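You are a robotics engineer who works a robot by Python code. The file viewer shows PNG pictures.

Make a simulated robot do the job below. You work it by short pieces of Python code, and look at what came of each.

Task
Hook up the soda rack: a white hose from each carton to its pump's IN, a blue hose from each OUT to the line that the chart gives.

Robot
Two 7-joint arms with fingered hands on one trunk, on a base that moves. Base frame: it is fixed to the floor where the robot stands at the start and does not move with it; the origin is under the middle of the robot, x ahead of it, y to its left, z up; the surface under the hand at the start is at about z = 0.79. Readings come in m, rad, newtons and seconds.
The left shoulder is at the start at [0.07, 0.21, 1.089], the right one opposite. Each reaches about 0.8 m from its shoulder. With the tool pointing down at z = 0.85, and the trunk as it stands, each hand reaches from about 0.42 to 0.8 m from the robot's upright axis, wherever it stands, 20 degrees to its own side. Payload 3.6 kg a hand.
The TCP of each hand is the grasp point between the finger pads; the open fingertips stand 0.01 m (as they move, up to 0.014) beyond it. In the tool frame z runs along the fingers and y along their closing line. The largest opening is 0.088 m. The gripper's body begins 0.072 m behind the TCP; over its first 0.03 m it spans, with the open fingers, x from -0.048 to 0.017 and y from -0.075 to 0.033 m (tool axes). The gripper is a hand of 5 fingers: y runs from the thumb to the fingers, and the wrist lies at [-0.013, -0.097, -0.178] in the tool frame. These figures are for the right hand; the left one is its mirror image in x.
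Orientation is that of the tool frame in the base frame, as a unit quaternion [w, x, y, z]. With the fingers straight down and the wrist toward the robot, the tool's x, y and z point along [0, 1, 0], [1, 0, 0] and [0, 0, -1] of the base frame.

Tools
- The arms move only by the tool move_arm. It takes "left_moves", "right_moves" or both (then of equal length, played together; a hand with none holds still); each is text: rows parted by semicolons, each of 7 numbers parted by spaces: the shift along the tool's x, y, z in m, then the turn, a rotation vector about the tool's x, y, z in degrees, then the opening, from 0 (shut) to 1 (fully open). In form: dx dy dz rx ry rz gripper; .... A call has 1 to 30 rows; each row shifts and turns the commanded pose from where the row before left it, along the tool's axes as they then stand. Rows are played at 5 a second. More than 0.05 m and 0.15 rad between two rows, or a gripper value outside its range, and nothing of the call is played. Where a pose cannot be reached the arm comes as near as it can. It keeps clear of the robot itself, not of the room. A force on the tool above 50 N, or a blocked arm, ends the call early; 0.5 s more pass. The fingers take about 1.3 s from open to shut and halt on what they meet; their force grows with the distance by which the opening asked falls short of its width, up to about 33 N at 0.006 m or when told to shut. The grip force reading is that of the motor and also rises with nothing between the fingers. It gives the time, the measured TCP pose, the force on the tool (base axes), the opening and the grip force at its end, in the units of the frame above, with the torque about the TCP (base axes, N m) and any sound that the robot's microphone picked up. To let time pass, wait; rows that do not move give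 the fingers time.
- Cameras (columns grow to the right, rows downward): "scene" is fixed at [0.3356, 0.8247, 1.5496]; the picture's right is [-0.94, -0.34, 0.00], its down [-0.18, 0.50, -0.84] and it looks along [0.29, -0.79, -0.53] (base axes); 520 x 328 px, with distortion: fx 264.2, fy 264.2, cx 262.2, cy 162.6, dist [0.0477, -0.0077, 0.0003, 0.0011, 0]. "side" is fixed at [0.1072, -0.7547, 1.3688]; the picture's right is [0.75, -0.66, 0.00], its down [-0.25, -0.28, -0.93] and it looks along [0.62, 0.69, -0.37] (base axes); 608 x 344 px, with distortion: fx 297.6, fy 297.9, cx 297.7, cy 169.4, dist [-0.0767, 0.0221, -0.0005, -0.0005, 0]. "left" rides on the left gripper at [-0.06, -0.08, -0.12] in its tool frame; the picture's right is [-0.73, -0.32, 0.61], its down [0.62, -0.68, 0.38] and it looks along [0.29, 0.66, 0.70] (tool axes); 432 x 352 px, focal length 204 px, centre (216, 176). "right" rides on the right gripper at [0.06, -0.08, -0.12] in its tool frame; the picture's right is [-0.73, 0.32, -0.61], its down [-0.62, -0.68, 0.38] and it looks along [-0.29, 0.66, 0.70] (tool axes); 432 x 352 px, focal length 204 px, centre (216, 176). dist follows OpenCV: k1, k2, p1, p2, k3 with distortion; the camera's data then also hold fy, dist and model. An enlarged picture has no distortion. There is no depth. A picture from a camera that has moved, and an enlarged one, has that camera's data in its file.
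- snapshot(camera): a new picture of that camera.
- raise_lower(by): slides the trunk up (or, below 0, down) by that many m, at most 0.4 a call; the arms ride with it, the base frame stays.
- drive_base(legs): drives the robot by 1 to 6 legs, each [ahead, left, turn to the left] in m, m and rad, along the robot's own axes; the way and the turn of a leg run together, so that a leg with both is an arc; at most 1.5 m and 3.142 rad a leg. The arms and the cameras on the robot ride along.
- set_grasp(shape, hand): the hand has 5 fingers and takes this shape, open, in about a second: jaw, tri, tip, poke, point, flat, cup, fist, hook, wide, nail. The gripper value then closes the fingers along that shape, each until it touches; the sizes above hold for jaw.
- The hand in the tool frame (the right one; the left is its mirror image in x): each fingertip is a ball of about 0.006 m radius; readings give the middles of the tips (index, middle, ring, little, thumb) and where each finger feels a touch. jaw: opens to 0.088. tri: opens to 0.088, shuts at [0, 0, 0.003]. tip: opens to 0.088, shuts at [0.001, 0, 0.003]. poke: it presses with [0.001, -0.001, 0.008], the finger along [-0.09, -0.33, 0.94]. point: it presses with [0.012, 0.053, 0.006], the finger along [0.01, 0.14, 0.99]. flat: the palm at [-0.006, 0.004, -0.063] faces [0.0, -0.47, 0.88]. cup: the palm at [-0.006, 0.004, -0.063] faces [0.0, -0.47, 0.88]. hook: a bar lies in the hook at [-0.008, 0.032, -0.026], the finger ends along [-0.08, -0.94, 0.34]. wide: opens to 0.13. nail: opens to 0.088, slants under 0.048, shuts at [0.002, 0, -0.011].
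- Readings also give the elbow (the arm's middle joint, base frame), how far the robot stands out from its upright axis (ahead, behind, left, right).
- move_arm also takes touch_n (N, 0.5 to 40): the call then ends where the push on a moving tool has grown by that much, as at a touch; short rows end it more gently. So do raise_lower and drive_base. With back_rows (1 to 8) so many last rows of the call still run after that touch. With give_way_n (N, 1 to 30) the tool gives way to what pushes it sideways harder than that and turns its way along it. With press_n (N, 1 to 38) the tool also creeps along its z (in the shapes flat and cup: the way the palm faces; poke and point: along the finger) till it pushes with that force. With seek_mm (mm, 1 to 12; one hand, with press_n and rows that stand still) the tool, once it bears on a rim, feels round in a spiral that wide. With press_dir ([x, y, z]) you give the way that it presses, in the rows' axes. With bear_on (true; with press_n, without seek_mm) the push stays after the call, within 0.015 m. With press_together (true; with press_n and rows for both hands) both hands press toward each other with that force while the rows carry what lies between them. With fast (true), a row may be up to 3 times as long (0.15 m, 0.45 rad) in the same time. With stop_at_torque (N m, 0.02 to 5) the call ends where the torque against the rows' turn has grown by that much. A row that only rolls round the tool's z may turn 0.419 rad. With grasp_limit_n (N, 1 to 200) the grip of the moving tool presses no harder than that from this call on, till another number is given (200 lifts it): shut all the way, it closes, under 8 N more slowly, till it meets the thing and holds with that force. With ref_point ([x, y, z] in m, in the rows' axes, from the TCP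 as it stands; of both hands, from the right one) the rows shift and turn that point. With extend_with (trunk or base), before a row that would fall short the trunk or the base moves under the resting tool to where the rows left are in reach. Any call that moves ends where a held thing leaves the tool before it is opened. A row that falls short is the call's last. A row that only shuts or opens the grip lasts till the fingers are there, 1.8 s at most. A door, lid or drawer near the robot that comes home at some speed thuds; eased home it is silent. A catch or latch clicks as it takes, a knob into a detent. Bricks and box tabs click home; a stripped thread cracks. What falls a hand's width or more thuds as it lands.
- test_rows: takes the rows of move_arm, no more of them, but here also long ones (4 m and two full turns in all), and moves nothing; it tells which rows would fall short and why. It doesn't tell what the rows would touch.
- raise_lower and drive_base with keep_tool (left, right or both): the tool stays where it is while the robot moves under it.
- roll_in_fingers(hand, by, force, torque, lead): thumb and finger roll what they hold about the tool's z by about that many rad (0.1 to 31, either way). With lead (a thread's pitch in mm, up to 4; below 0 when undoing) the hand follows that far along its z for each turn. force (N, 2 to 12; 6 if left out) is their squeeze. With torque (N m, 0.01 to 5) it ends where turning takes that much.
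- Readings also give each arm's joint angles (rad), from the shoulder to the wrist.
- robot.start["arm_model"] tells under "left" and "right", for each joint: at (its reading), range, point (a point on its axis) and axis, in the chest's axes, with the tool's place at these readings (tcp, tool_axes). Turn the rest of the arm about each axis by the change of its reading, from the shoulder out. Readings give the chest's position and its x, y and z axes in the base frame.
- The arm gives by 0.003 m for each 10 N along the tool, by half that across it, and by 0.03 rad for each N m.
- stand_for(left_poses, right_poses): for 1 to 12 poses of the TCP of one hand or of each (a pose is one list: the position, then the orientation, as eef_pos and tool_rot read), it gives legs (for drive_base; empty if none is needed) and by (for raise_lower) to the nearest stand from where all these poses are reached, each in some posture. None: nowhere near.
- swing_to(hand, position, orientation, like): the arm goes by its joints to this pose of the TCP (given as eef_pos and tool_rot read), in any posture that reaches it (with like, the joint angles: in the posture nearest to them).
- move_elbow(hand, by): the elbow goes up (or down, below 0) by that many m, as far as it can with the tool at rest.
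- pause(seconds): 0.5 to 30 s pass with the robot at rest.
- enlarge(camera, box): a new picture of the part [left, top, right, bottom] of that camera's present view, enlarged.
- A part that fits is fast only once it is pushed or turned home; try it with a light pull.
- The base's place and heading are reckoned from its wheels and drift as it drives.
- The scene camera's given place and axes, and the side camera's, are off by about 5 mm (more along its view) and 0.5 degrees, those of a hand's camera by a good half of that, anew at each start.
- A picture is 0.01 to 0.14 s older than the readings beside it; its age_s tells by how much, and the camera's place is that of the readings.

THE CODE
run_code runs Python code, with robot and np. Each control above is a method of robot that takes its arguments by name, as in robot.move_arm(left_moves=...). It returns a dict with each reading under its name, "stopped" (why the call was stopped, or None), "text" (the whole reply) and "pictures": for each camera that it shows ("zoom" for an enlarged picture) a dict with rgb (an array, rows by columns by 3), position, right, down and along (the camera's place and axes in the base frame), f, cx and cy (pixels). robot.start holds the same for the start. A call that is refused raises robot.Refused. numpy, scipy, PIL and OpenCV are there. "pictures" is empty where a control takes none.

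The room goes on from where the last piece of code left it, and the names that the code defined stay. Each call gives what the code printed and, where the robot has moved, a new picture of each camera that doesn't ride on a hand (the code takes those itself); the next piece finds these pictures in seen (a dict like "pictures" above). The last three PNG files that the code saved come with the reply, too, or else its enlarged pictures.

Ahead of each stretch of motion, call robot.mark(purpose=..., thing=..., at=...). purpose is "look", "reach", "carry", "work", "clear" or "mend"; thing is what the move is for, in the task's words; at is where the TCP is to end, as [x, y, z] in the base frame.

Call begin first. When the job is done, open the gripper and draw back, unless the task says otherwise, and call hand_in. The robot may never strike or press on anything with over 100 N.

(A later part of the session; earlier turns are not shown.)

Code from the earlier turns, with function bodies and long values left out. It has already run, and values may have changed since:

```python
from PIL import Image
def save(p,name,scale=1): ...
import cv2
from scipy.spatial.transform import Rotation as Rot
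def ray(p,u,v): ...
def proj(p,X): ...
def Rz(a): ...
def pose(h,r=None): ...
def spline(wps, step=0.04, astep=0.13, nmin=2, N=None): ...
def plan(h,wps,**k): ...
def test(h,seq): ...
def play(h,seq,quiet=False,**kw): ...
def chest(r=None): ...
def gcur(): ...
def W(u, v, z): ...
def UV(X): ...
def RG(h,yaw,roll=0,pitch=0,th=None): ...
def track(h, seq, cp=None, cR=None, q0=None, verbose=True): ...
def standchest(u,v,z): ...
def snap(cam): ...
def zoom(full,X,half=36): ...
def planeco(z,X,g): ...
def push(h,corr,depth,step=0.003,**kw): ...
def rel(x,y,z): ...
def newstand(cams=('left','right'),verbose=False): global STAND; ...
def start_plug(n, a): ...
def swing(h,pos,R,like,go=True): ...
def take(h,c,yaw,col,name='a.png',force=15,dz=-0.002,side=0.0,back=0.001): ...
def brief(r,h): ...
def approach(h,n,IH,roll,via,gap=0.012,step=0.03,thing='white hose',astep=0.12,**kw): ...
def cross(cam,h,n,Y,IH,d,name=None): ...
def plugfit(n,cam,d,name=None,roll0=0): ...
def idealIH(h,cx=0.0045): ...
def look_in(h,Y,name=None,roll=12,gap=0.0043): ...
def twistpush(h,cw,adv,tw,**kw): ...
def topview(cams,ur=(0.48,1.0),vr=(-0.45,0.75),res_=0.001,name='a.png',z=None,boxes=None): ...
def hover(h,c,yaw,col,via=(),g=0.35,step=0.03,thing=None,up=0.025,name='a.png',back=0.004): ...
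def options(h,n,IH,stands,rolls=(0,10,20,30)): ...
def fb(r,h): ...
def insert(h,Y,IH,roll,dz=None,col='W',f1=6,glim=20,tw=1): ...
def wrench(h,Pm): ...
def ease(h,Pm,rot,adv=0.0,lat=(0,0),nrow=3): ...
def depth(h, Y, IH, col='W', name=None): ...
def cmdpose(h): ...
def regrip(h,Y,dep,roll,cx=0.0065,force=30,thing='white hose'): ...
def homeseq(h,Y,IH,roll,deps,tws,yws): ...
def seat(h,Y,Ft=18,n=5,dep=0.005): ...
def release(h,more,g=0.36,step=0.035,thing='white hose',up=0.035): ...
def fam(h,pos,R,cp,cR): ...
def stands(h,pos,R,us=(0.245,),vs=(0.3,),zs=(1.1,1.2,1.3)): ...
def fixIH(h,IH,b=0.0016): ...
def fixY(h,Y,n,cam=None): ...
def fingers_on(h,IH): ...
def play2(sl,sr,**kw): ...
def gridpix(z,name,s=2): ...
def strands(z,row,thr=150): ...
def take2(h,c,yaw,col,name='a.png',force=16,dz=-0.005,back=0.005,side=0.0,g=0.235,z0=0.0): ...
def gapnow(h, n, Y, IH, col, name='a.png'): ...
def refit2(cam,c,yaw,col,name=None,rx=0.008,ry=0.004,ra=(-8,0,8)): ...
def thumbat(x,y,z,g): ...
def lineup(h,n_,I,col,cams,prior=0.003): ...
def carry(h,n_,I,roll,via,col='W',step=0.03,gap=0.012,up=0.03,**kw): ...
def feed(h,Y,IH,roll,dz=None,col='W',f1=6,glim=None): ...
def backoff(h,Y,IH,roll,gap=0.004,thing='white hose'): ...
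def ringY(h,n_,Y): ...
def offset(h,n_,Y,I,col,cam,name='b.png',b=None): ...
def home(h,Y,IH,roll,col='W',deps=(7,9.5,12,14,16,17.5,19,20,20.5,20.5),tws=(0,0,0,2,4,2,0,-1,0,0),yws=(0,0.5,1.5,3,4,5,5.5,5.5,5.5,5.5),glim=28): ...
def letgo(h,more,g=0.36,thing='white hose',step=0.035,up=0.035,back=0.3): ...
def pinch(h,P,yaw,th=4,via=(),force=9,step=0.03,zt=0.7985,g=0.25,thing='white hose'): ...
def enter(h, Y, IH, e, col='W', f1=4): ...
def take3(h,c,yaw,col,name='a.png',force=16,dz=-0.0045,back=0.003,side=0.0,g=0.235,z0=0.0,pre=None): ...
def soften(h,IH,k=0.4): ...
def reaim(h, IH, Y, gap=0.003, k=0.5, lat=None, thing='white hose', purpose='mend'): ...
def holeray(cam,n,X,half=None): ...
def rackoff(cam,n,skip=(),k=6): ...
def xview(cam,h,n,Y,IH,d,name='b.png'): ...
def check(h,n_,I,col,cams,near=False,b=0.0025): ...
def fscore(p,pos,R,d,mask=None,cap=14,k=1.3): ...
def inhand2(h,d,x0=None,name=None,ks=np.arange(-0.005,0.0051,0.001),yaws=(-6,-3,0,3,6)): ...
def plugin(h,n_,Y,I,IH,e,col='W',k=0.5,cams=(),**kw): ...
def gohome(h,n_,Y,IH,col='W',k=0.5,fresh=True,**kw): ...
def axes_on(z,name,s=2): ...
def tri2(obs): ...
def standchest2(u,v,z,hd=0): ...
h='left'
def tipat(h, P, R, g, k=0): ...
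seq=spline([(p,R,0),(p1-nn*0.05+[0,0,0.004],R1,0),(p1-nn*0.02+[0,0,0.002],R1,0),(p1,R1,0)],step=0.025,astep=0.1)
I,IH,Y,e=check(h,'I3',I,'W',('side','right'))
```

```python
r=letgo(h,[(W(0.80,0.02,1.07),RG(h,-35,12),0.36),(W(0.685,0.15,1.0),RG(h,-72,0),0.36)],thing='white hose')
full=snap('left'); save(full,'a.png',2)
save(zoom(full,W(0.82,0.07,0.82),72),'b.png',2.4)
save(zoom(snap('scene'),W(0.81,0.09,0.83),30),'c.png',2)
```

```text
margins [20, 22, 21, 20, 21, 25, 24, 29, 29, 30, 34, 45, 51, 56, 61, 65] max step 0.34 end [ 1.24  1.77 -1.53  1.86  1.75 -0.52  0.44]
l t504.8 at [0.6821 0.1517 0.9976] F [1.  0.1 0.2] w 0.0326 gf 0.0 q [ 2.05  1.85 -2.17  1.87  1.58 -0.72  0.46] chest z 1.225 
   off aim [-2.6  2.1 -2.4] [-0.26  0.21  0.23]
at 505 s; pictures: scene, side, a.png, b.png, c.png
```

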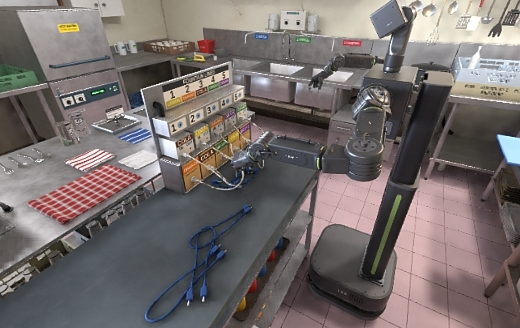

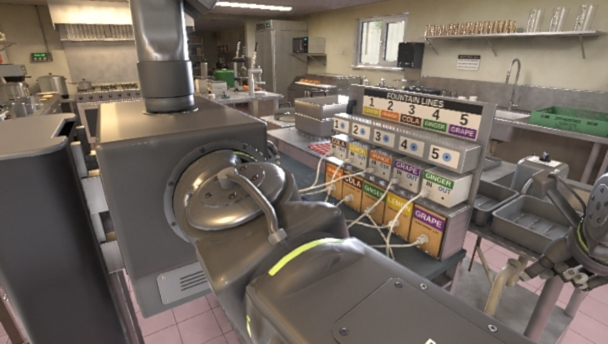

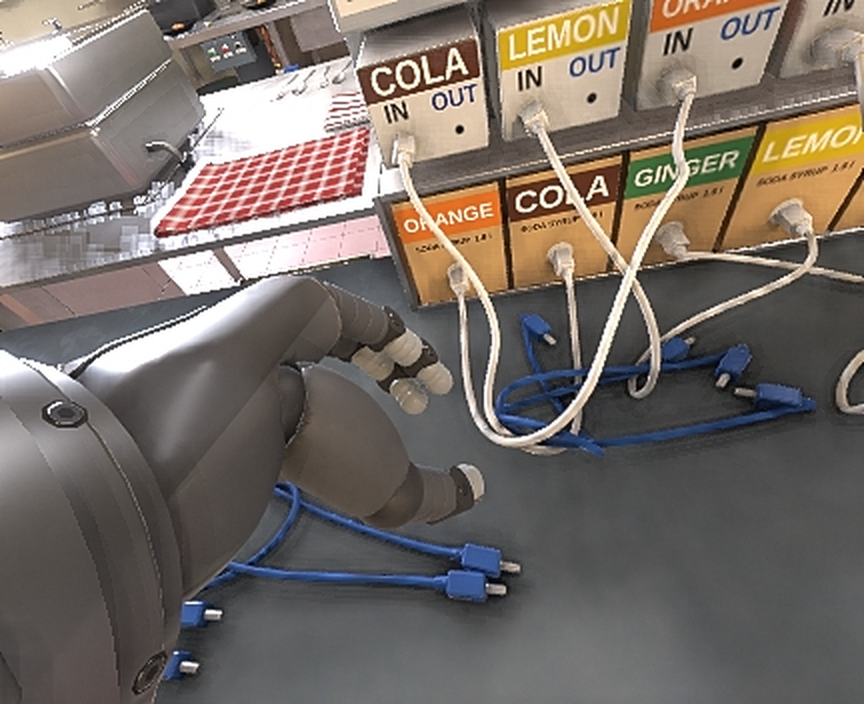

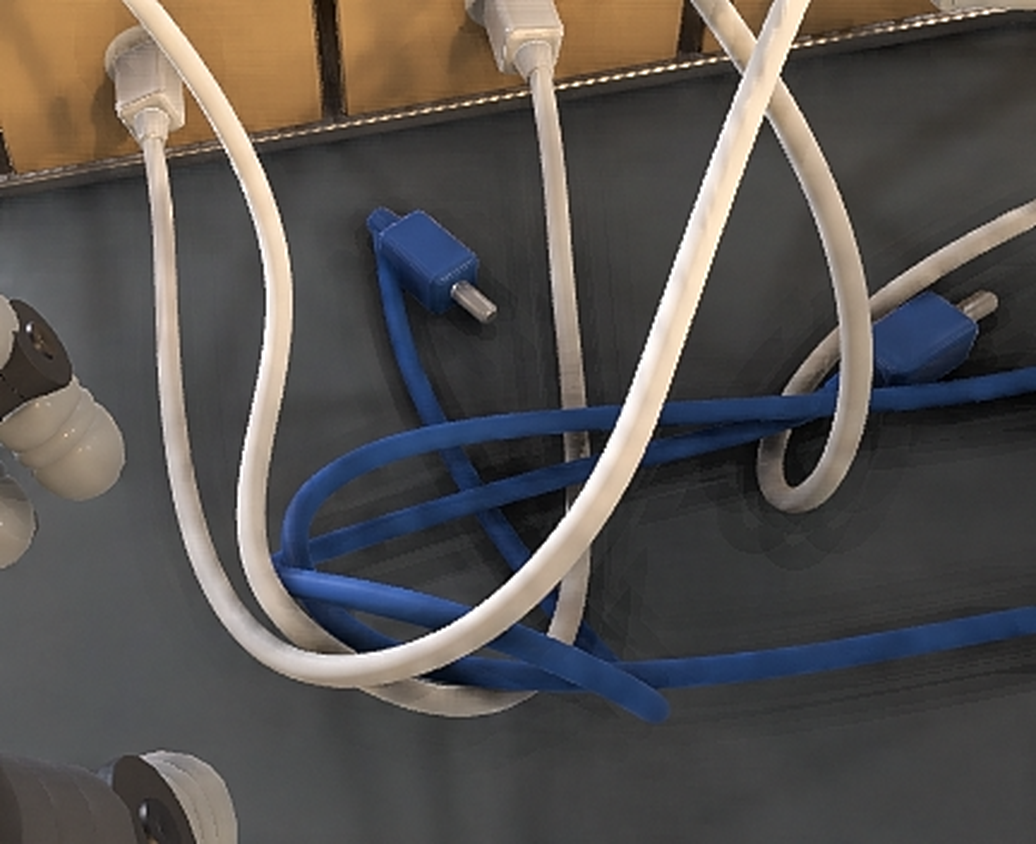

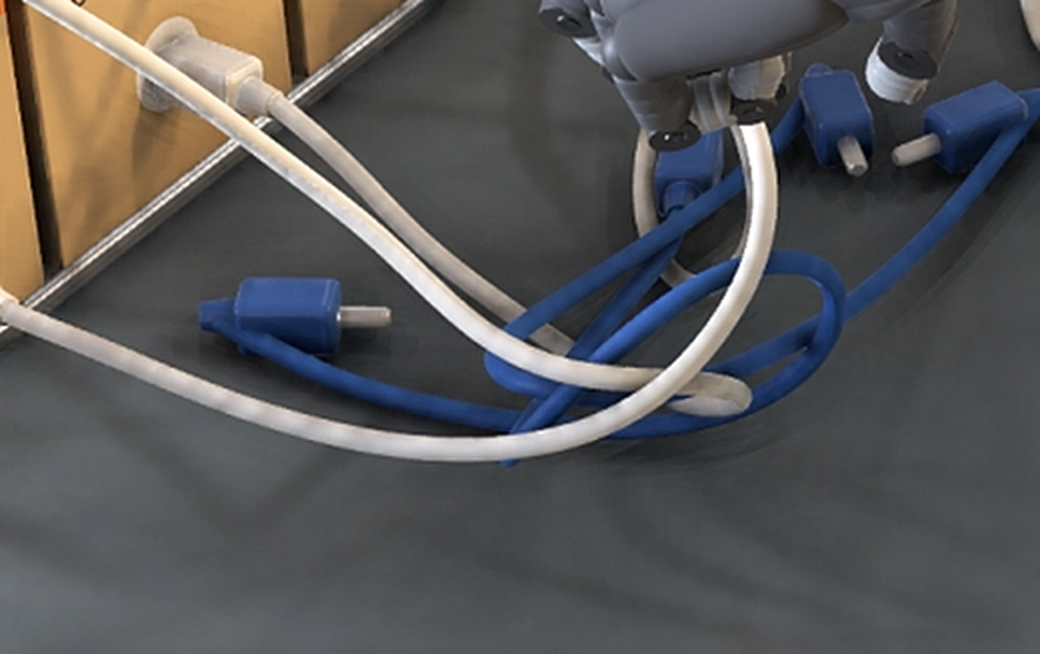

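```python
zl=zoom(snap('left'),W(0.82,0.07,0.82),72); zs=zoom(snap('scene'),W(0.81,0.09,0.83),30)
def epi(za,pts,sa,zb,sb,name,zr=(0.79,0.95)):
    im=cv2.resize(zb['rgb'].astype(np.uint8),None,fx=sb,fy=sb,interpolation=cv2.INTER_CUBIC)
    for i,(x,y) in enumerate(pts):
        o,d=ray(za,x/sa,y/sa); col=[(255,0,0),(0,255,0),(255,255,0),(255,0,255),(0,255,255),(255,128,0)][i%6]
        for z in np.arange(zr[0],zr[1],0.002):
            q=(proj(zb,o+d*(z-o[2])/d[2])+0.5)*sb-0.5; k=int(round(z*1000)); q=tuple(np.round(q).astype(int).tolist())
            cv2.circle(im,q,2 if k%10==0 else 1,col,-1 if k%10==0 else 1)
            if k%20==0: cv2.putText(im,str(k),(q[0]+4,q[1]),0,0.38,col,1)
    Image.fromarray(im).save(name)
def at(za,x,y,sa,z):
    o,d=ray(za,x/sa,y/sa); return UV(o+d*(z-o[2])/d[2]).round(4)
epi(zl,[(400,600),(520,645),(600,678),(655,708),(340,665),(470,700)],2.4,zs,2.2,'a.png')
```

```text
at 505 s; pictures: a.png
```

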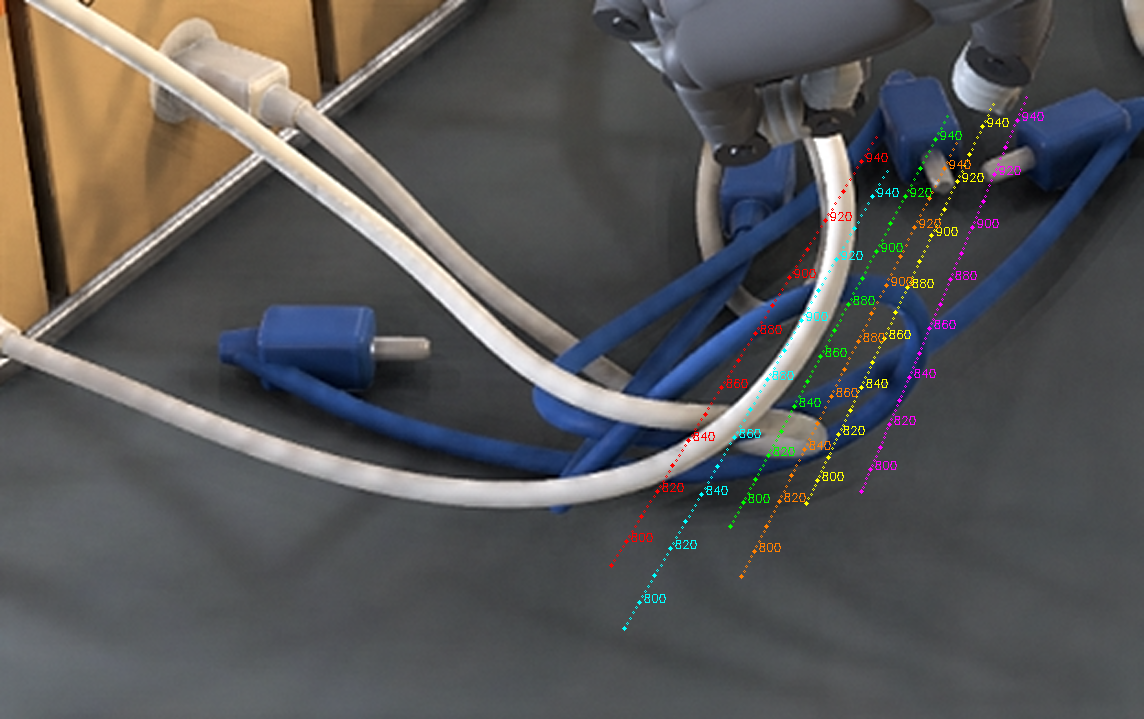

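```python
for q in [(400,600,0.888),(520,645,0.888),(600,678,0.873),(655,708,0.85),(340,665,0.872),(470,700,0.845)]: print(q,at(zl,q[0],q[1],2.4,q[2]))
epi(zl,[(490,622),(560,545),(640,420),(285,575),(600,650),(300,500)],2.4,zs,2.2,'a.png',zr=(0.79,0.97))
save(zoom(snap('left'),W(0.77,0.09,0.86),36),'b.png',2.2)
```

```text
(400, 600, 0.888) [0.7383 0.1117 0.888 ]
(520, 645, 0.888) [0.7264 0.0926 0.888 ]
(600, 678, 0.873) [0.7255 0.078  0.873 ]
(655, 708, 0.85) [0.7287 0.0651 0.85  ]
(340, 665, 0.872) [0.7348 0.1242 0.872 ]
(470, 700, 0.845) [0.7371 0.099  0.845 ]
at 505 s; pictures: a.png, b.png
```

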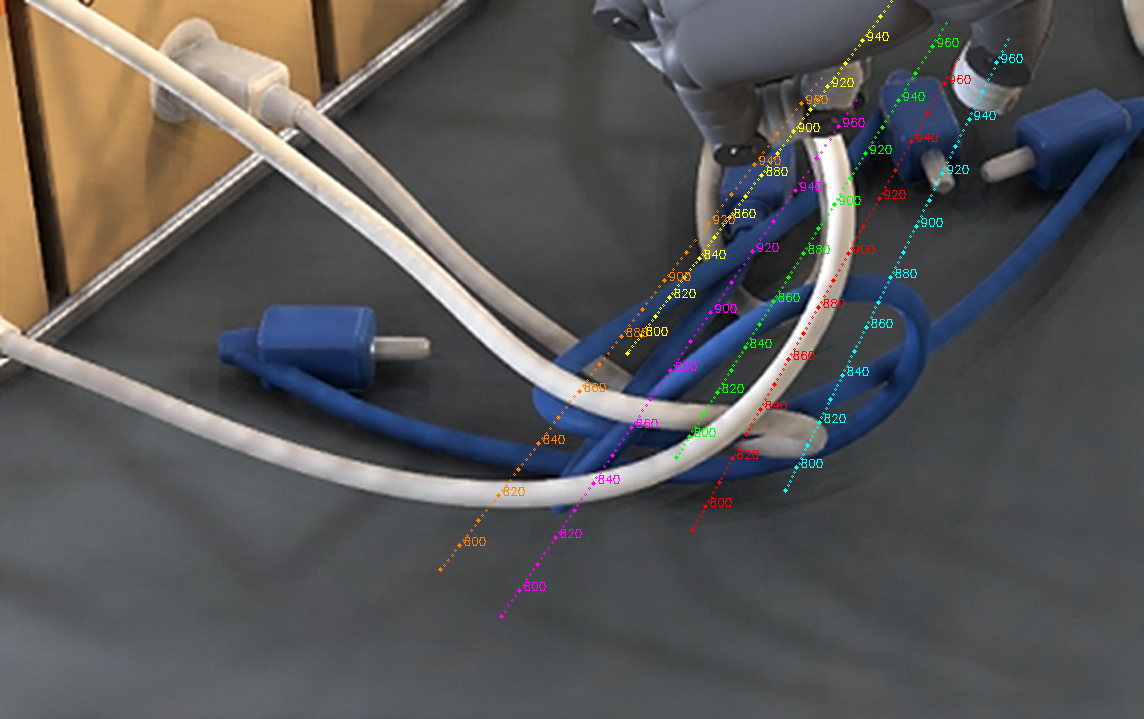

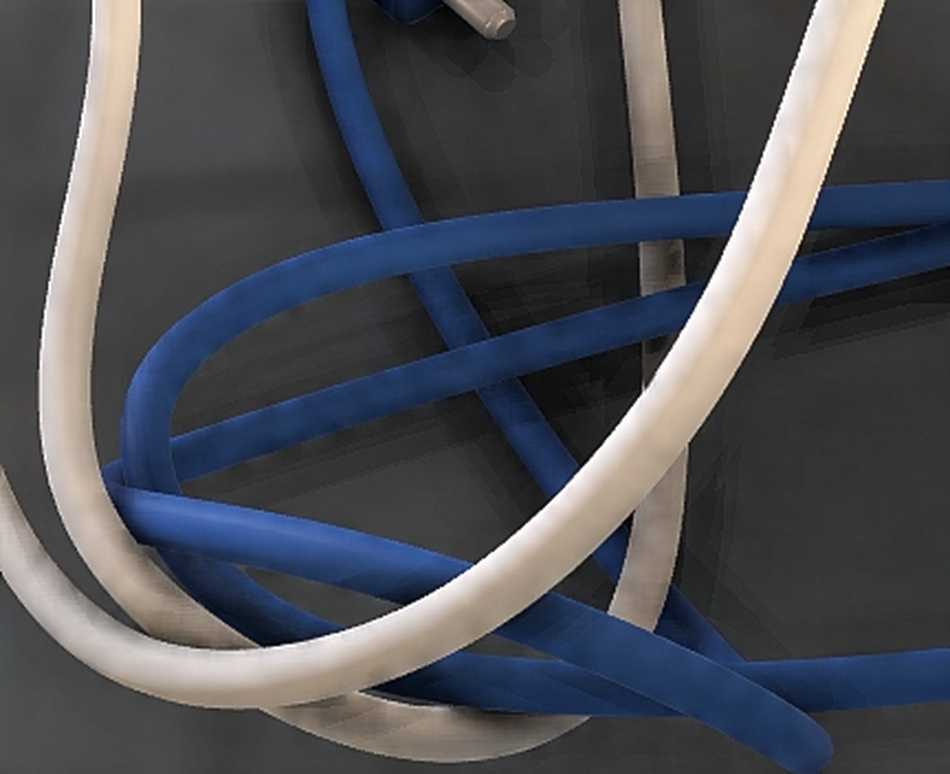

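```python
full=snap('scene')
def lift(z,name,s=2,g=0.7):
    im=cv2.resize(z['rgb'].astype(np.uint8),None,fx=s,fy=s,interpolation=cv2.INTER_CUBIC); Image.fromarray(np.clip((im/255.)**g*255*1.1,0,255).astype(np.uint8)).save(name)
lift(zoom(full,W(0.645,0.49,0.795),28),'a.png',2); lift(zoom(full,W(0.72,0.37,0.795),24),'b.png',2)
fl=snap('left'); lift(zoom(fl,W(0.80,-0.04,0.8),45),'c.png',2)
```

```text
at 505 s; pictures: a.png, b.png, c.png
```

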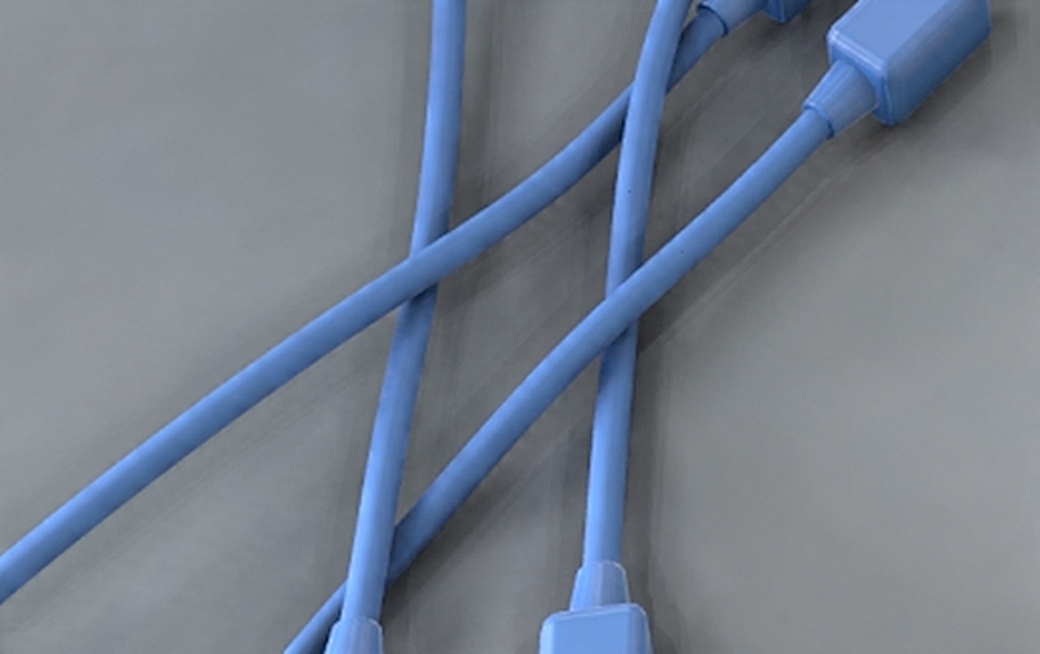

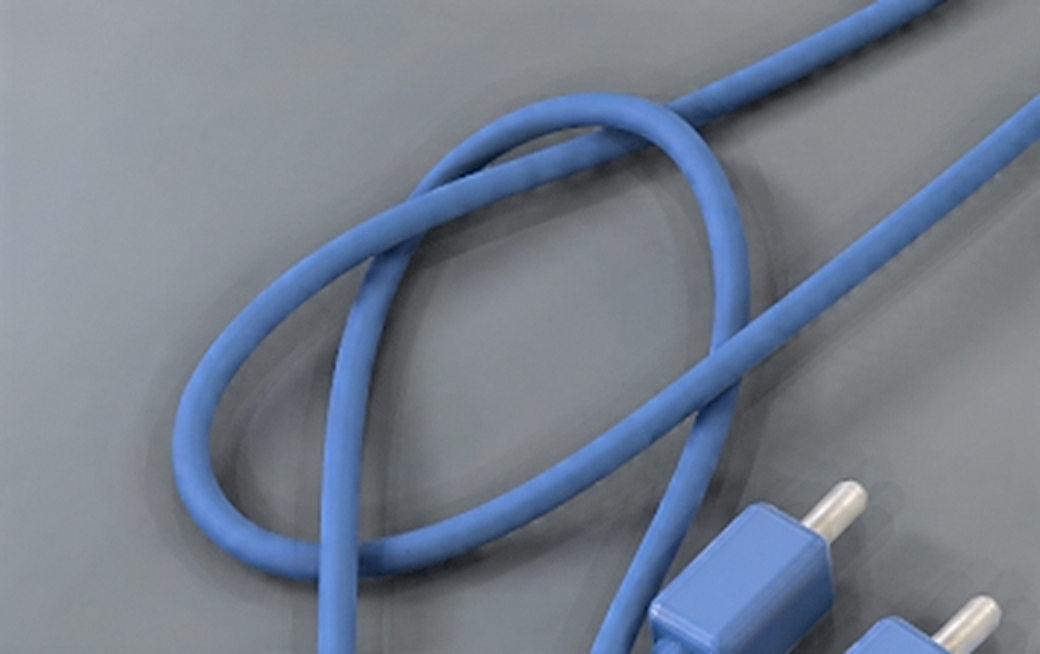

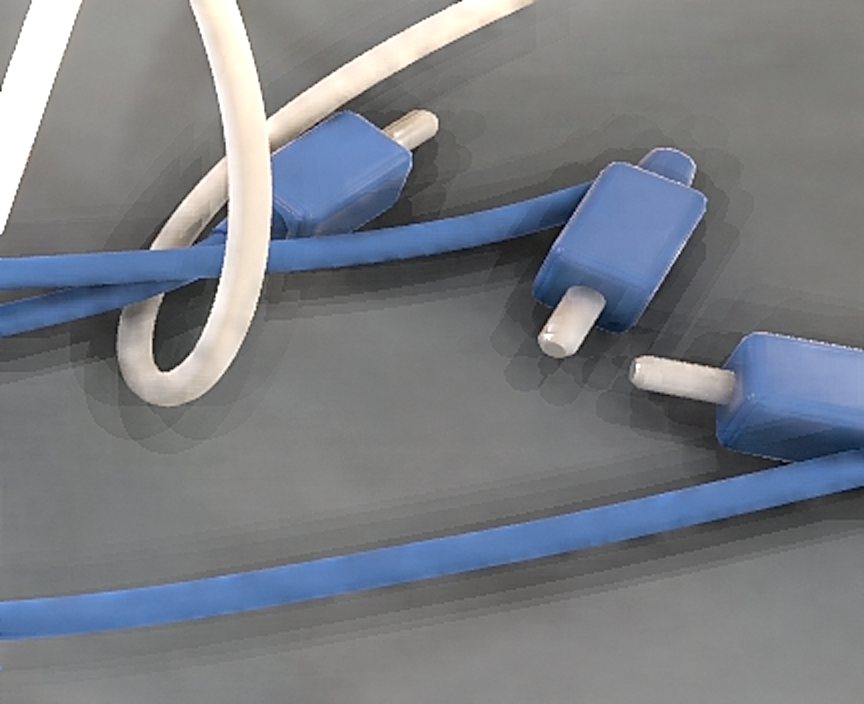

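```python
h='left'; M=W(0.726,0.073,0.866); tg=Rz(gcur()[2])@np.array([0.08,-0.58,-0.81]); cp,cR=chest()
for yaw_ in (-60,-75,-90,-105):
    for th_ in (-10,-25,-40):
        print(yaw_,th_,{ro:(round(fam(h,M,RG(h,yaw_,ro,th=np.radians(th_)),cp,cR),2),round(abs(RG(h,yaw_,ro,th=np.radians(th_))[:,0]@tg),2)) for ro in (0,-15,-30)})
```

```text
-60 -10 {0: (0.29, np.float64(0.67)), -15: (0.15, np.float64(0.66)), -30: (0.01, np.float64(0.64))}
-60 -25 {0: (0.12, np.float64(0.83)), -15: (-0.03, np.float64(0.8)), -30: (-0.2, np.float64(0.74))}
-60 -40 {0: (-0.0, np.float64(0.94)), -15: (-0.11, np.float64(0.88)), -30: (-0.25, np.float64(0.8))}
-75 -10 {0: (0.43, np.float64(0.71)), -15: (0.37, np.float64(0.7)), -30: (0.3, np.float64(0.69))}
-75 -25 {0: (0.21, np.float64(0.87)), -15: (0.09, np.float64(0.85)), -30: (0.03, np.float64(0.81))}
-75 -40 {0: (0.05, np.float64(0.97)), -15: (-0.1, np.float64(0.94)), -30: (-0.17, np.float64(0.87))}
-90 -10 {0: (0.61, np.float64(0.71)), -15: (0.54, np.float64(0.71)), -30: (0.55, np.float64(0.7))}
-90 -25 {0: (0.37, np.float64(0.87)), -15: (0.34, np.float64(0.87)), -30: (0.31, np.float64(0.84))}
-90 -40 {0: (0.14, np.float64(0.96)), -15: (0.09, np.float64(0.96)), -30: (0.04, np.float64(0.92))}
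-105 -10 {0: (0.65, np.float64(0.67)), -15: (0.61, np.float64(0.68)), -30: (0.65, np.float64(0.67))}
-105 -25 {0: (0.56, np.float64(0.83)), -15: (0.53, np.float64(0.84)), -30: (0.57, np.float64(0.83))}
-105 -40 {0: (0.32, np.float64(0.93)), -15: (0.38, np.float64(0.95)), -30: (0.33, np.float64(0.94))}
at 505 s; pictures: none, as the robot has not moved
```

```python
Rp=RG(h,-100,-22,th=np.radians(-25)); pp=M+Rp[:,2]*0.004
seq=plan(h,[(pp-Rp[:,2]*0.085,Rp,0.3),(pp-Rp[:,2]*0.03,Rp,0.3)],step=0.03,astep=0.14); track(h,seq); print(test(h,seq)[:60],len(seq))
robot.mark(purpose='reach',thing='blue hose',at=pp.round(3).tolist())
r=play(h,seq)
def marks(z,pts,name,s=2,g=0.8):
    im=cv2.resize(z['rgb'].astype(np.uint8),None,fx=s,fy=s,interpolation=cv2.INTER_CUBIC); im=np.clip((im/255.)**g*255*1.05,0,255).astype(np.uint8)
    for i,X in enumerate(pts):
        q=tuple(np.round((proj(z,X)+0.5)*s-0.5).astype(int).tolist()); col=[(255,0,0),(0,255,0),(255,255,0),(255,0,255),(0,255,255),(255,128,0)][i%6]; cv2.drawMarker(im,q,col,cv2.MARKER_CROSS,12,1); cv2.putText(im,str(i),(q[0]+5,q[1]-5),0,0.4,col,1)
    Image.fromarray(im).save(name)
arch=[M,W(0.7383,0.1117,0.888),W(0.7264,0.0926,0.888),W(0.7255,0.078,0.873),W(0.7287,0.0651,0.85)]
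marks(zoom(snap('left'),M,70),arch,'a.png'); marks(zoom(snap('scene'),M,30),arch,'b.png')
```

```text
margins [57, 50, 40, 32, 25, 20, 17, 19, 27, 36, 41] max step 0.45 end [ 0.07  1.31 -0.72  2.1  -0.29 -0.88  1.24]
every row is in reach
left fingertips at the last pose, as n 12
l t507.4 at [0.7169 0.0628 0.8881] F [-0.  -0.4 -1.1] w 0.0263 gf 0.1 q [ 1.35  1.36 -2.16  2.1  -0.36 -0.96  1.61] chest z 1.226 
   off aim [ 1.4 -1.2  0.3] [-0.17 -0.12 -0.45]
at 507 s; pictures: scene, side, a.png, b.png
```

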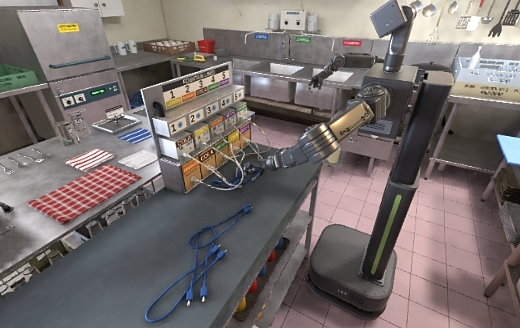

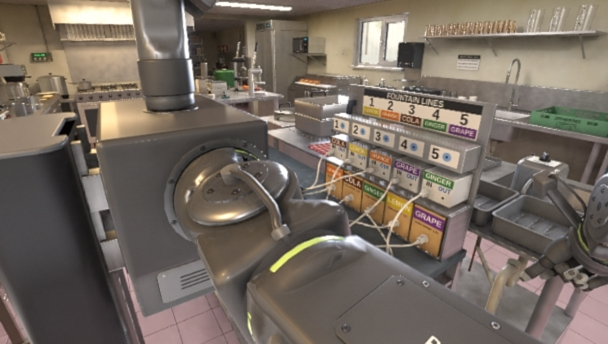

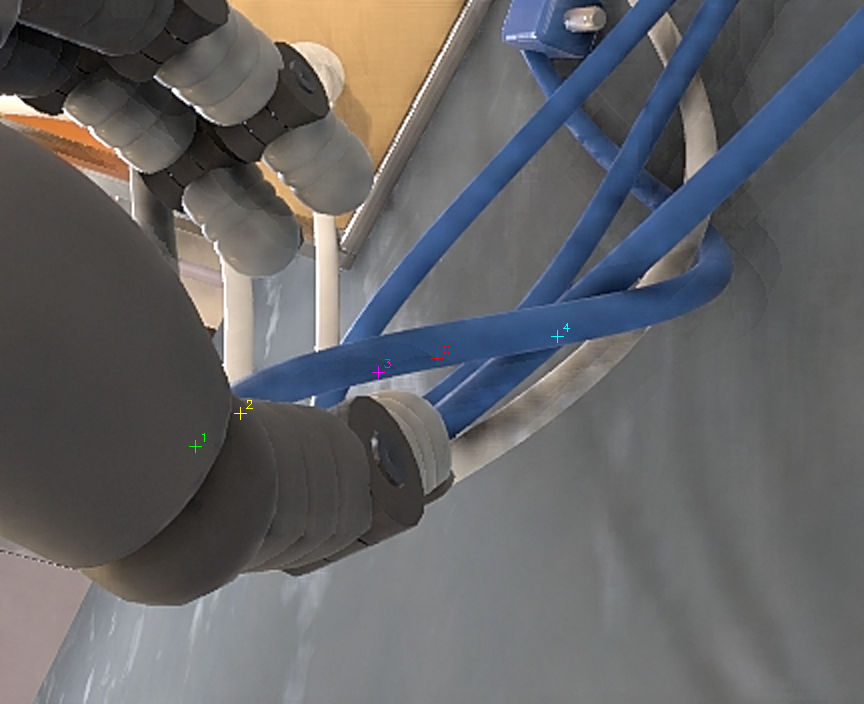

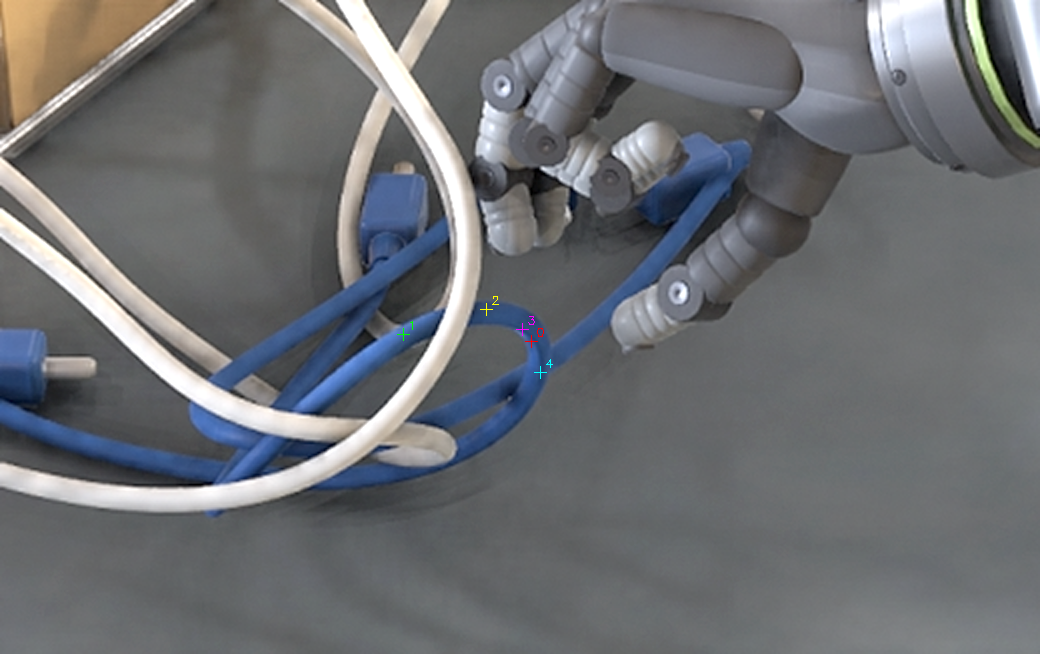

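```python
p,R=pose(h); pp=M+Rp[:,2]*0.005+Rp[:,1]*0.0015
seq=[(p,R,0.3),(p+(pp-p)*0.4,Rp,0.28),(p+(pp-p)*0.8,Rp,0.24),(pp,Rp,0.2),(pp,Rp,0.0),(pp,Rp,0.0)]
r=play(h,seq,grasp_limit_n=14); print(r['left_fingertips'])
marks(zoom(snap('left'),M,70),[],'a.png'); marks(zoom(snap('scene'),M,30),[],'b.png')
```

```text
l t510.0 at [0.7267 0.0729 0.862 ] F [-0.1 -0.5  0.4] w 0.0001 gf 13.9 q [ 1.3   1.3  -2.15  1.98 -0.41 -0.94  1.7 ] chest z 1.226 
   off aim [-3.  -1.2 -0.4] [-0.14 -0.07  0.17]
[[-0.0073, 0.0049, 0.0037], [0.0075, 0.0019, 0.0034], [0.0213, -0.0057, -0.0486], [0.0296, -0.0068, -0.0535], [0.0007, -0.0087, 0.004]]
at 510 s; pictures: scene, side, a.png, b.png
```

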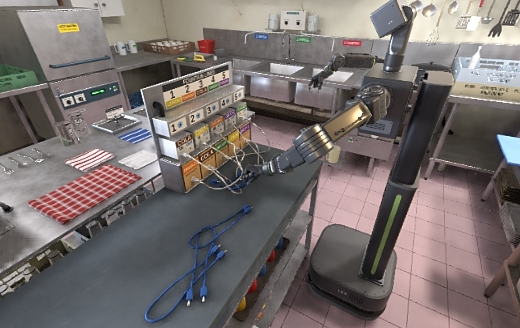

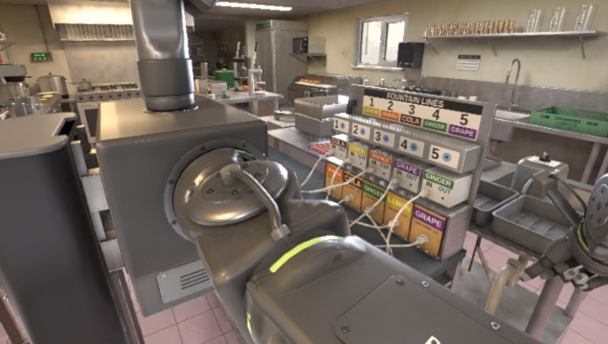

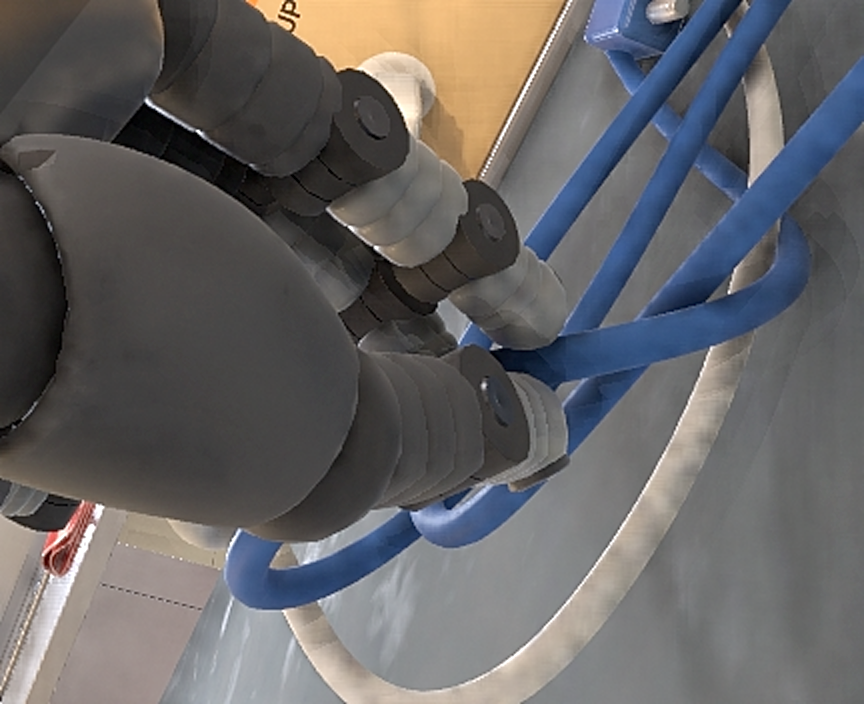

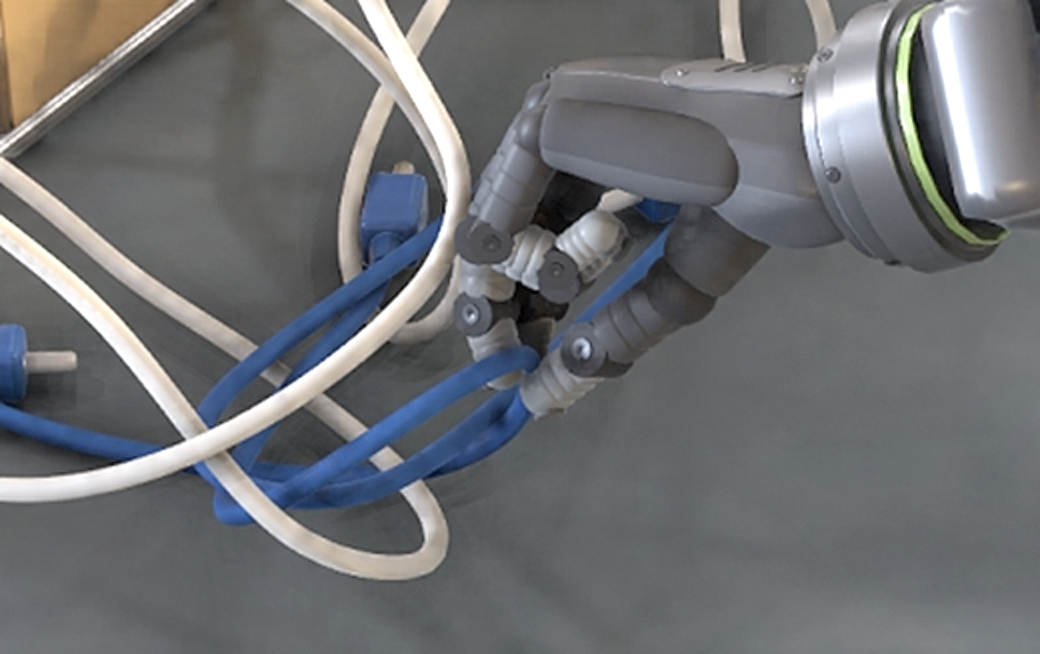

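```python
p,R=pose(h); R2=RG(h,-112,-15,th=np.radians(-15)); p2=W(0.565,0.135,0.885)
seq=spline([(p,R,0),(W(0.65,0.095,0.868),RG(h,-104,-20,th=np.radians(-22)),0),(p2,R2,0)],step=0.02,astep=0.1); track(h,seq); print(test(h,seq)[:60],len(seq))
robot.mark(purpose='work',thing='blue hose',at=p2.round(3).tolist())
r=play(h,seq,touch_n=5)
marks(snap('left'),[],'a.png'); marks(zoom(snap('scene'),W(0.72,0.1,0.83),50),[],'b.png')
```

```text
margins [45, 48, 44, 41, 39, 37, 36, 36, 36, 37, 38] max step 0.25 end [ 0.88  1.89 -1.85  2.13 -1.23 -0.34  2.27]
every row is in reach
left fingertips at the last pose, as n 12
l t517.7 at [0.5661 0.1366 0.8867] F [-0.8  0.4 -1.3] w 0.0001 gf 13.9 q [ 1.34  1.98 -2.17  2.13 -1.02 -0.16  1.95] chest z 1.227 
   off aim [1.4 1.4 1.7] [ 0.15  0.   -0.17]
at 518 s; pictures: scene, side, a.png, b.png
```

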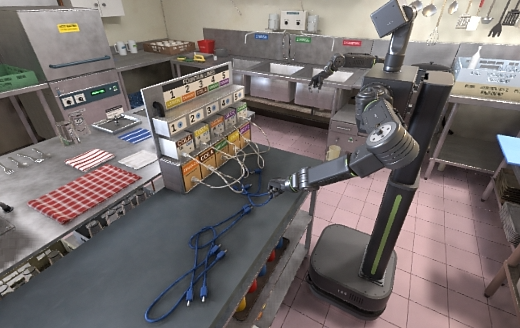

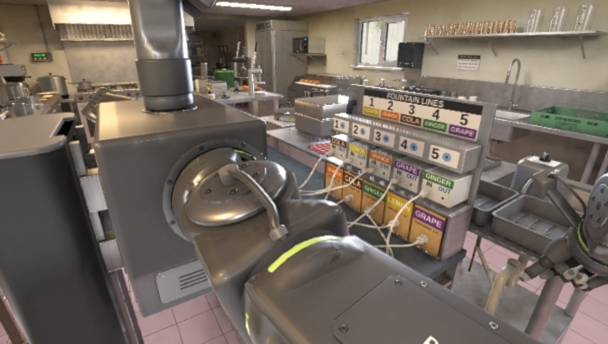

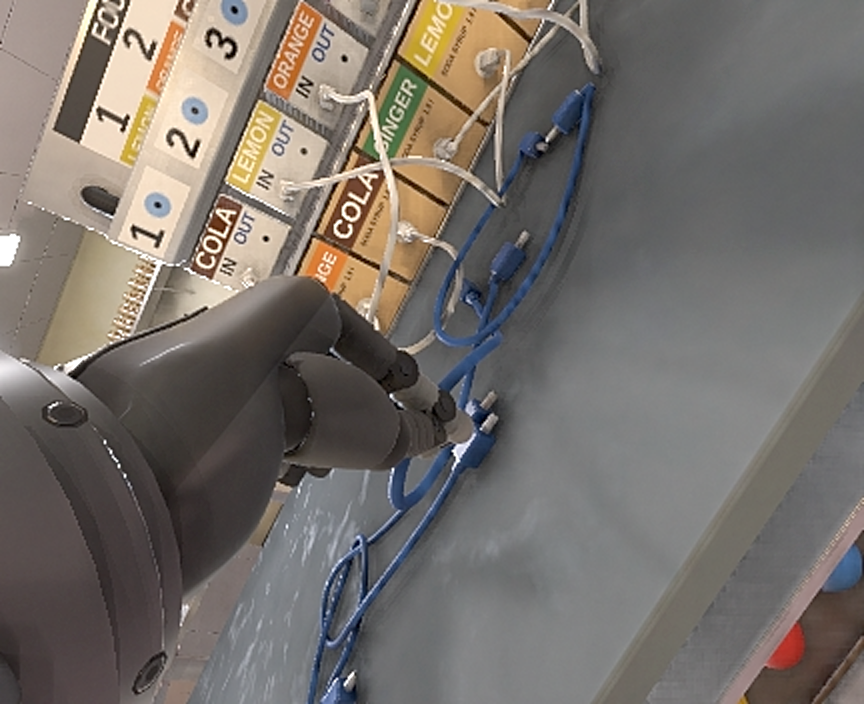

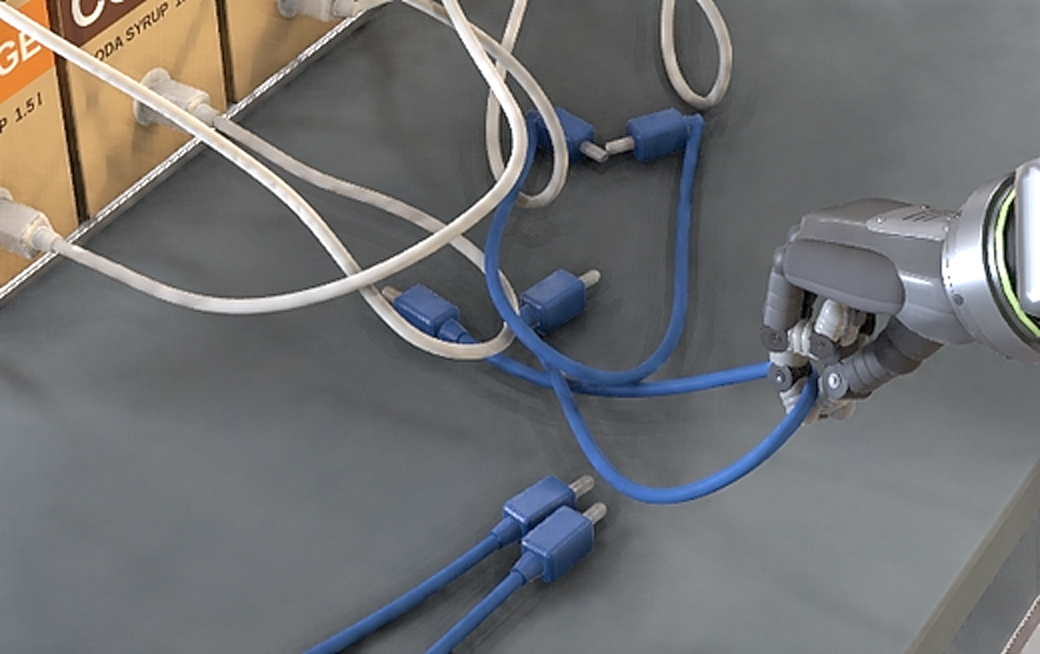

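```python
p,R=pose(h)
for ya,ro,t_ in [(-125,10,0),(-140,15,10),(-110,20,0),(-100,30,10)]:
    R3=RG(h,ya,ro,th=np.radians(t_)); Rm=Rot.from_matrix([R,R3]).mean().as_matrix()
    seq=spline([(p,R,0),(W(0.505,0.165,0.93),Rm,0),(W(0.50,0.17,1.02),R3,0),(W(0.55,0.15,1.13),R3,0)],step=0.025,astep=0.1); print(ya,ro,t_); track(h,seq); print(test(h,seq)[:60],len(seq))
for zc in (1.225,1.3,1.36):
  cp,cR=standchest(0.246,-0.311,zc)
  print(zc,{(ya,t_):[round(fam(h,W(0.58,v,z),RG(h,ya,0,th=np.radians(t_)),cp,cR),2) for v,z in((0.0,1.0),(-0.15,0.88),(-0.28,0.805))] for ya in(-100,-130,-160) for t_ in(0,20)})
```

```text
-125 10 0
margins [38, 38, 38, 36, 37, 38, 39, 36, 34, 34, 33, 35, 35, 33] max step 0.26 end [ 0.82  2.17 -0.86  2.02 -0.88  1.08  2.42]
every row is in reach
left fingertips at the last pose, as n 15
-140 15 10
margins [39, 40, 41, 42, 44, 46, 48, 48, 44, 38, 36, 34, 31, 28, 27, 25] max step 0.18 end [ 0.28  2.29 -0.64  1.85 -0.49  1.16  1.99]
every row is in reach
left fingertips at the last pose, as n 17
-110 20 0
margins [38, 36, 34, 32, 32, 32, 33, 35, 32, 29, 29, 29, 27, 27, 27] max step 0.29 end [ 0.51  2.28 -0.68  2.05 -0.91  1.    2.73]
every row is in reach
left fingertips at the last pose, as n 16
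-100 30 10
margins [38, 36, 35, 34, 34, 35, 37, 35, 34, 30, 27, 26, 24, 21, 19, 19, 19] max step 0.31 end [ 0.2   2.37 -0.59  1.89 -0.65  1.06  2.8 ]
every row is in reach
left fingertips at the last pose, as n 18
1.225 {(-100, 0): [-0.07, -0.0, 0.07], (-100, 20): [0.11, 0.07, 0.33], (-130, 0): [0.1, 0.07, 0.34], (-130, 20): [0.33, 0.25, 0.44], (-160, 0): [0.28, 0.22, 0.43], (-160, 20): [-0.37, 0.45, 0.63]}
1.3 {(-100, 0): [0.02, 0.21, 0.15], (-100, 20): [0.21, 0.29, 0.58], (-130, 0): [0.18, 0.28, 0.54], (-130, 20): [0.42, 0.45, 0.69], (-160, 0): [0.36, 0.41, 0.67], (-160, 20): [0.39, 0.64, 0.8]}
1.36 {(-100, 0): [0.15, 0.38, 0.31], (-100, 20): [0.33, 0.49, 0.74], (-130, 0): [0.3, 0.47, 0.69], (-130, 20): [-0.17, 0.64, 0.77], (-160, 0): [0.11, 0.59, 0.79], (-160, 20): [0.52, 0.82, 0.65]}
at 518 s; pictures: scene, side
```

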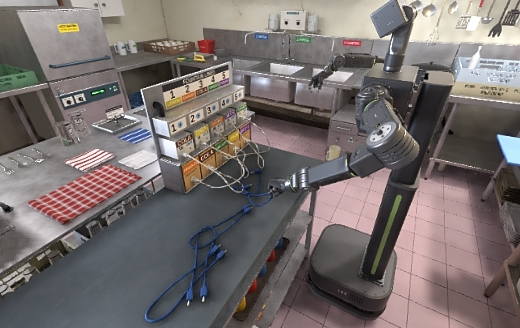

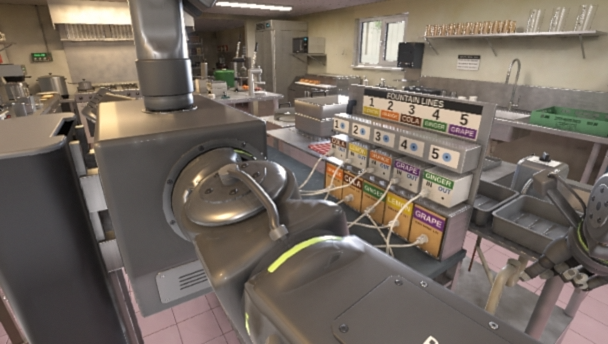

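```python
p,R=pose(h)
for ya,ro,t_ in [(-125,0,15),(-125,10,25),(-110,10,25),(-140,10,25)]:
    R3=RG(h,ya,ro,th=np.radians(t_)); Rm=Rot.from_matrix([R,R3]).mean().as_matrix()
    seq=spline([(p,R,0),(W(0.505,0.15,0.92),Rm,0),(W(0.515,0.14,1.01),R3,0)],step=0.025,astep=0.1); print(ya,ro,t_); q=track(h,seq)
    cp,cR=standchest(0.246,-0.311,1.34); R4=RG(h,-130,0,th=np.radians(15))
    s2=spline([(W(0.515,0.14,1.125),R3,0),(W(0.575,0.06,1.07),R3,0),(W(0.58,-0.1,0.9),R4,0),(W(0.58,-0.28,0.81),R4,0)],step=0.03); track(h,s2,cp,cR,q[-1])
```

```text
-125 0 15
margins [36, 38, 38, 37, 39, 41, 44, 37, 32] max step 0.21 end [ 1.45  2.08 -1.67  1.96 -0.92  1.09  2.26]
margins [43, 50, 48, 45, 42, 40, 39, 39, 21, 16, 21, 27, 31, 32, 32, 33, 34, 33, 28, 25] max step 0.39 end [-0.23  0.11 -0.33  1.72 -2.61  0.97  2.69]
-125 10 25
margins [39, 40, 41, 43, 45, 48, 50, 53, 42, 31, 26] max step 0.16 end [ 1.02  1.97 -1.38  1.86 -0.8   1.15  2.35]
margins [32, 40, 50, 58, 53, 48, 44, 28, 16, 17, 23, 27, 31, 32, 32, 33, 34, 33, 28, 25] max step 0.32 end [-0.23  0.11 -0.33  1.72 -2.61  0.97  2.69]
-110 10 25
margins [39, 39, 40, 40, 41, 43, 45, 46, 38, 32] max step 0.19 end [ 1.33  2.05 -1.59  1.94 -0.94  1.08  2.64]
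margins [41, 44, 40, 37, 35, 30, 26, 15, 2, 8, 20, 27, 31, 32, 32, 33, 34, 33, 28, 25] max step 0.35 end [-0.23  0.11 -0.33  1.72 -2.61  0.97  2.69]
-140 10 25
margins [39, 41, 42, 45, 47, 50, 54, 55, 53, 39, 28, 22] max step 0.17 end [ 0.51  1.95 -1.    1.8  -0.65  1.18  2.05]
margins [28, 32, 38, 43, 47, 51, 44, 34, 27, 26, 27, 30, 31, 32, 32, 33, 34, 33, 28, 25] max step 0.22 end [-0.23  0.11 -0.33  1.72 -2.61  0.97  2.69]
at 518 s; pictures: none, as the robot has not moved
```

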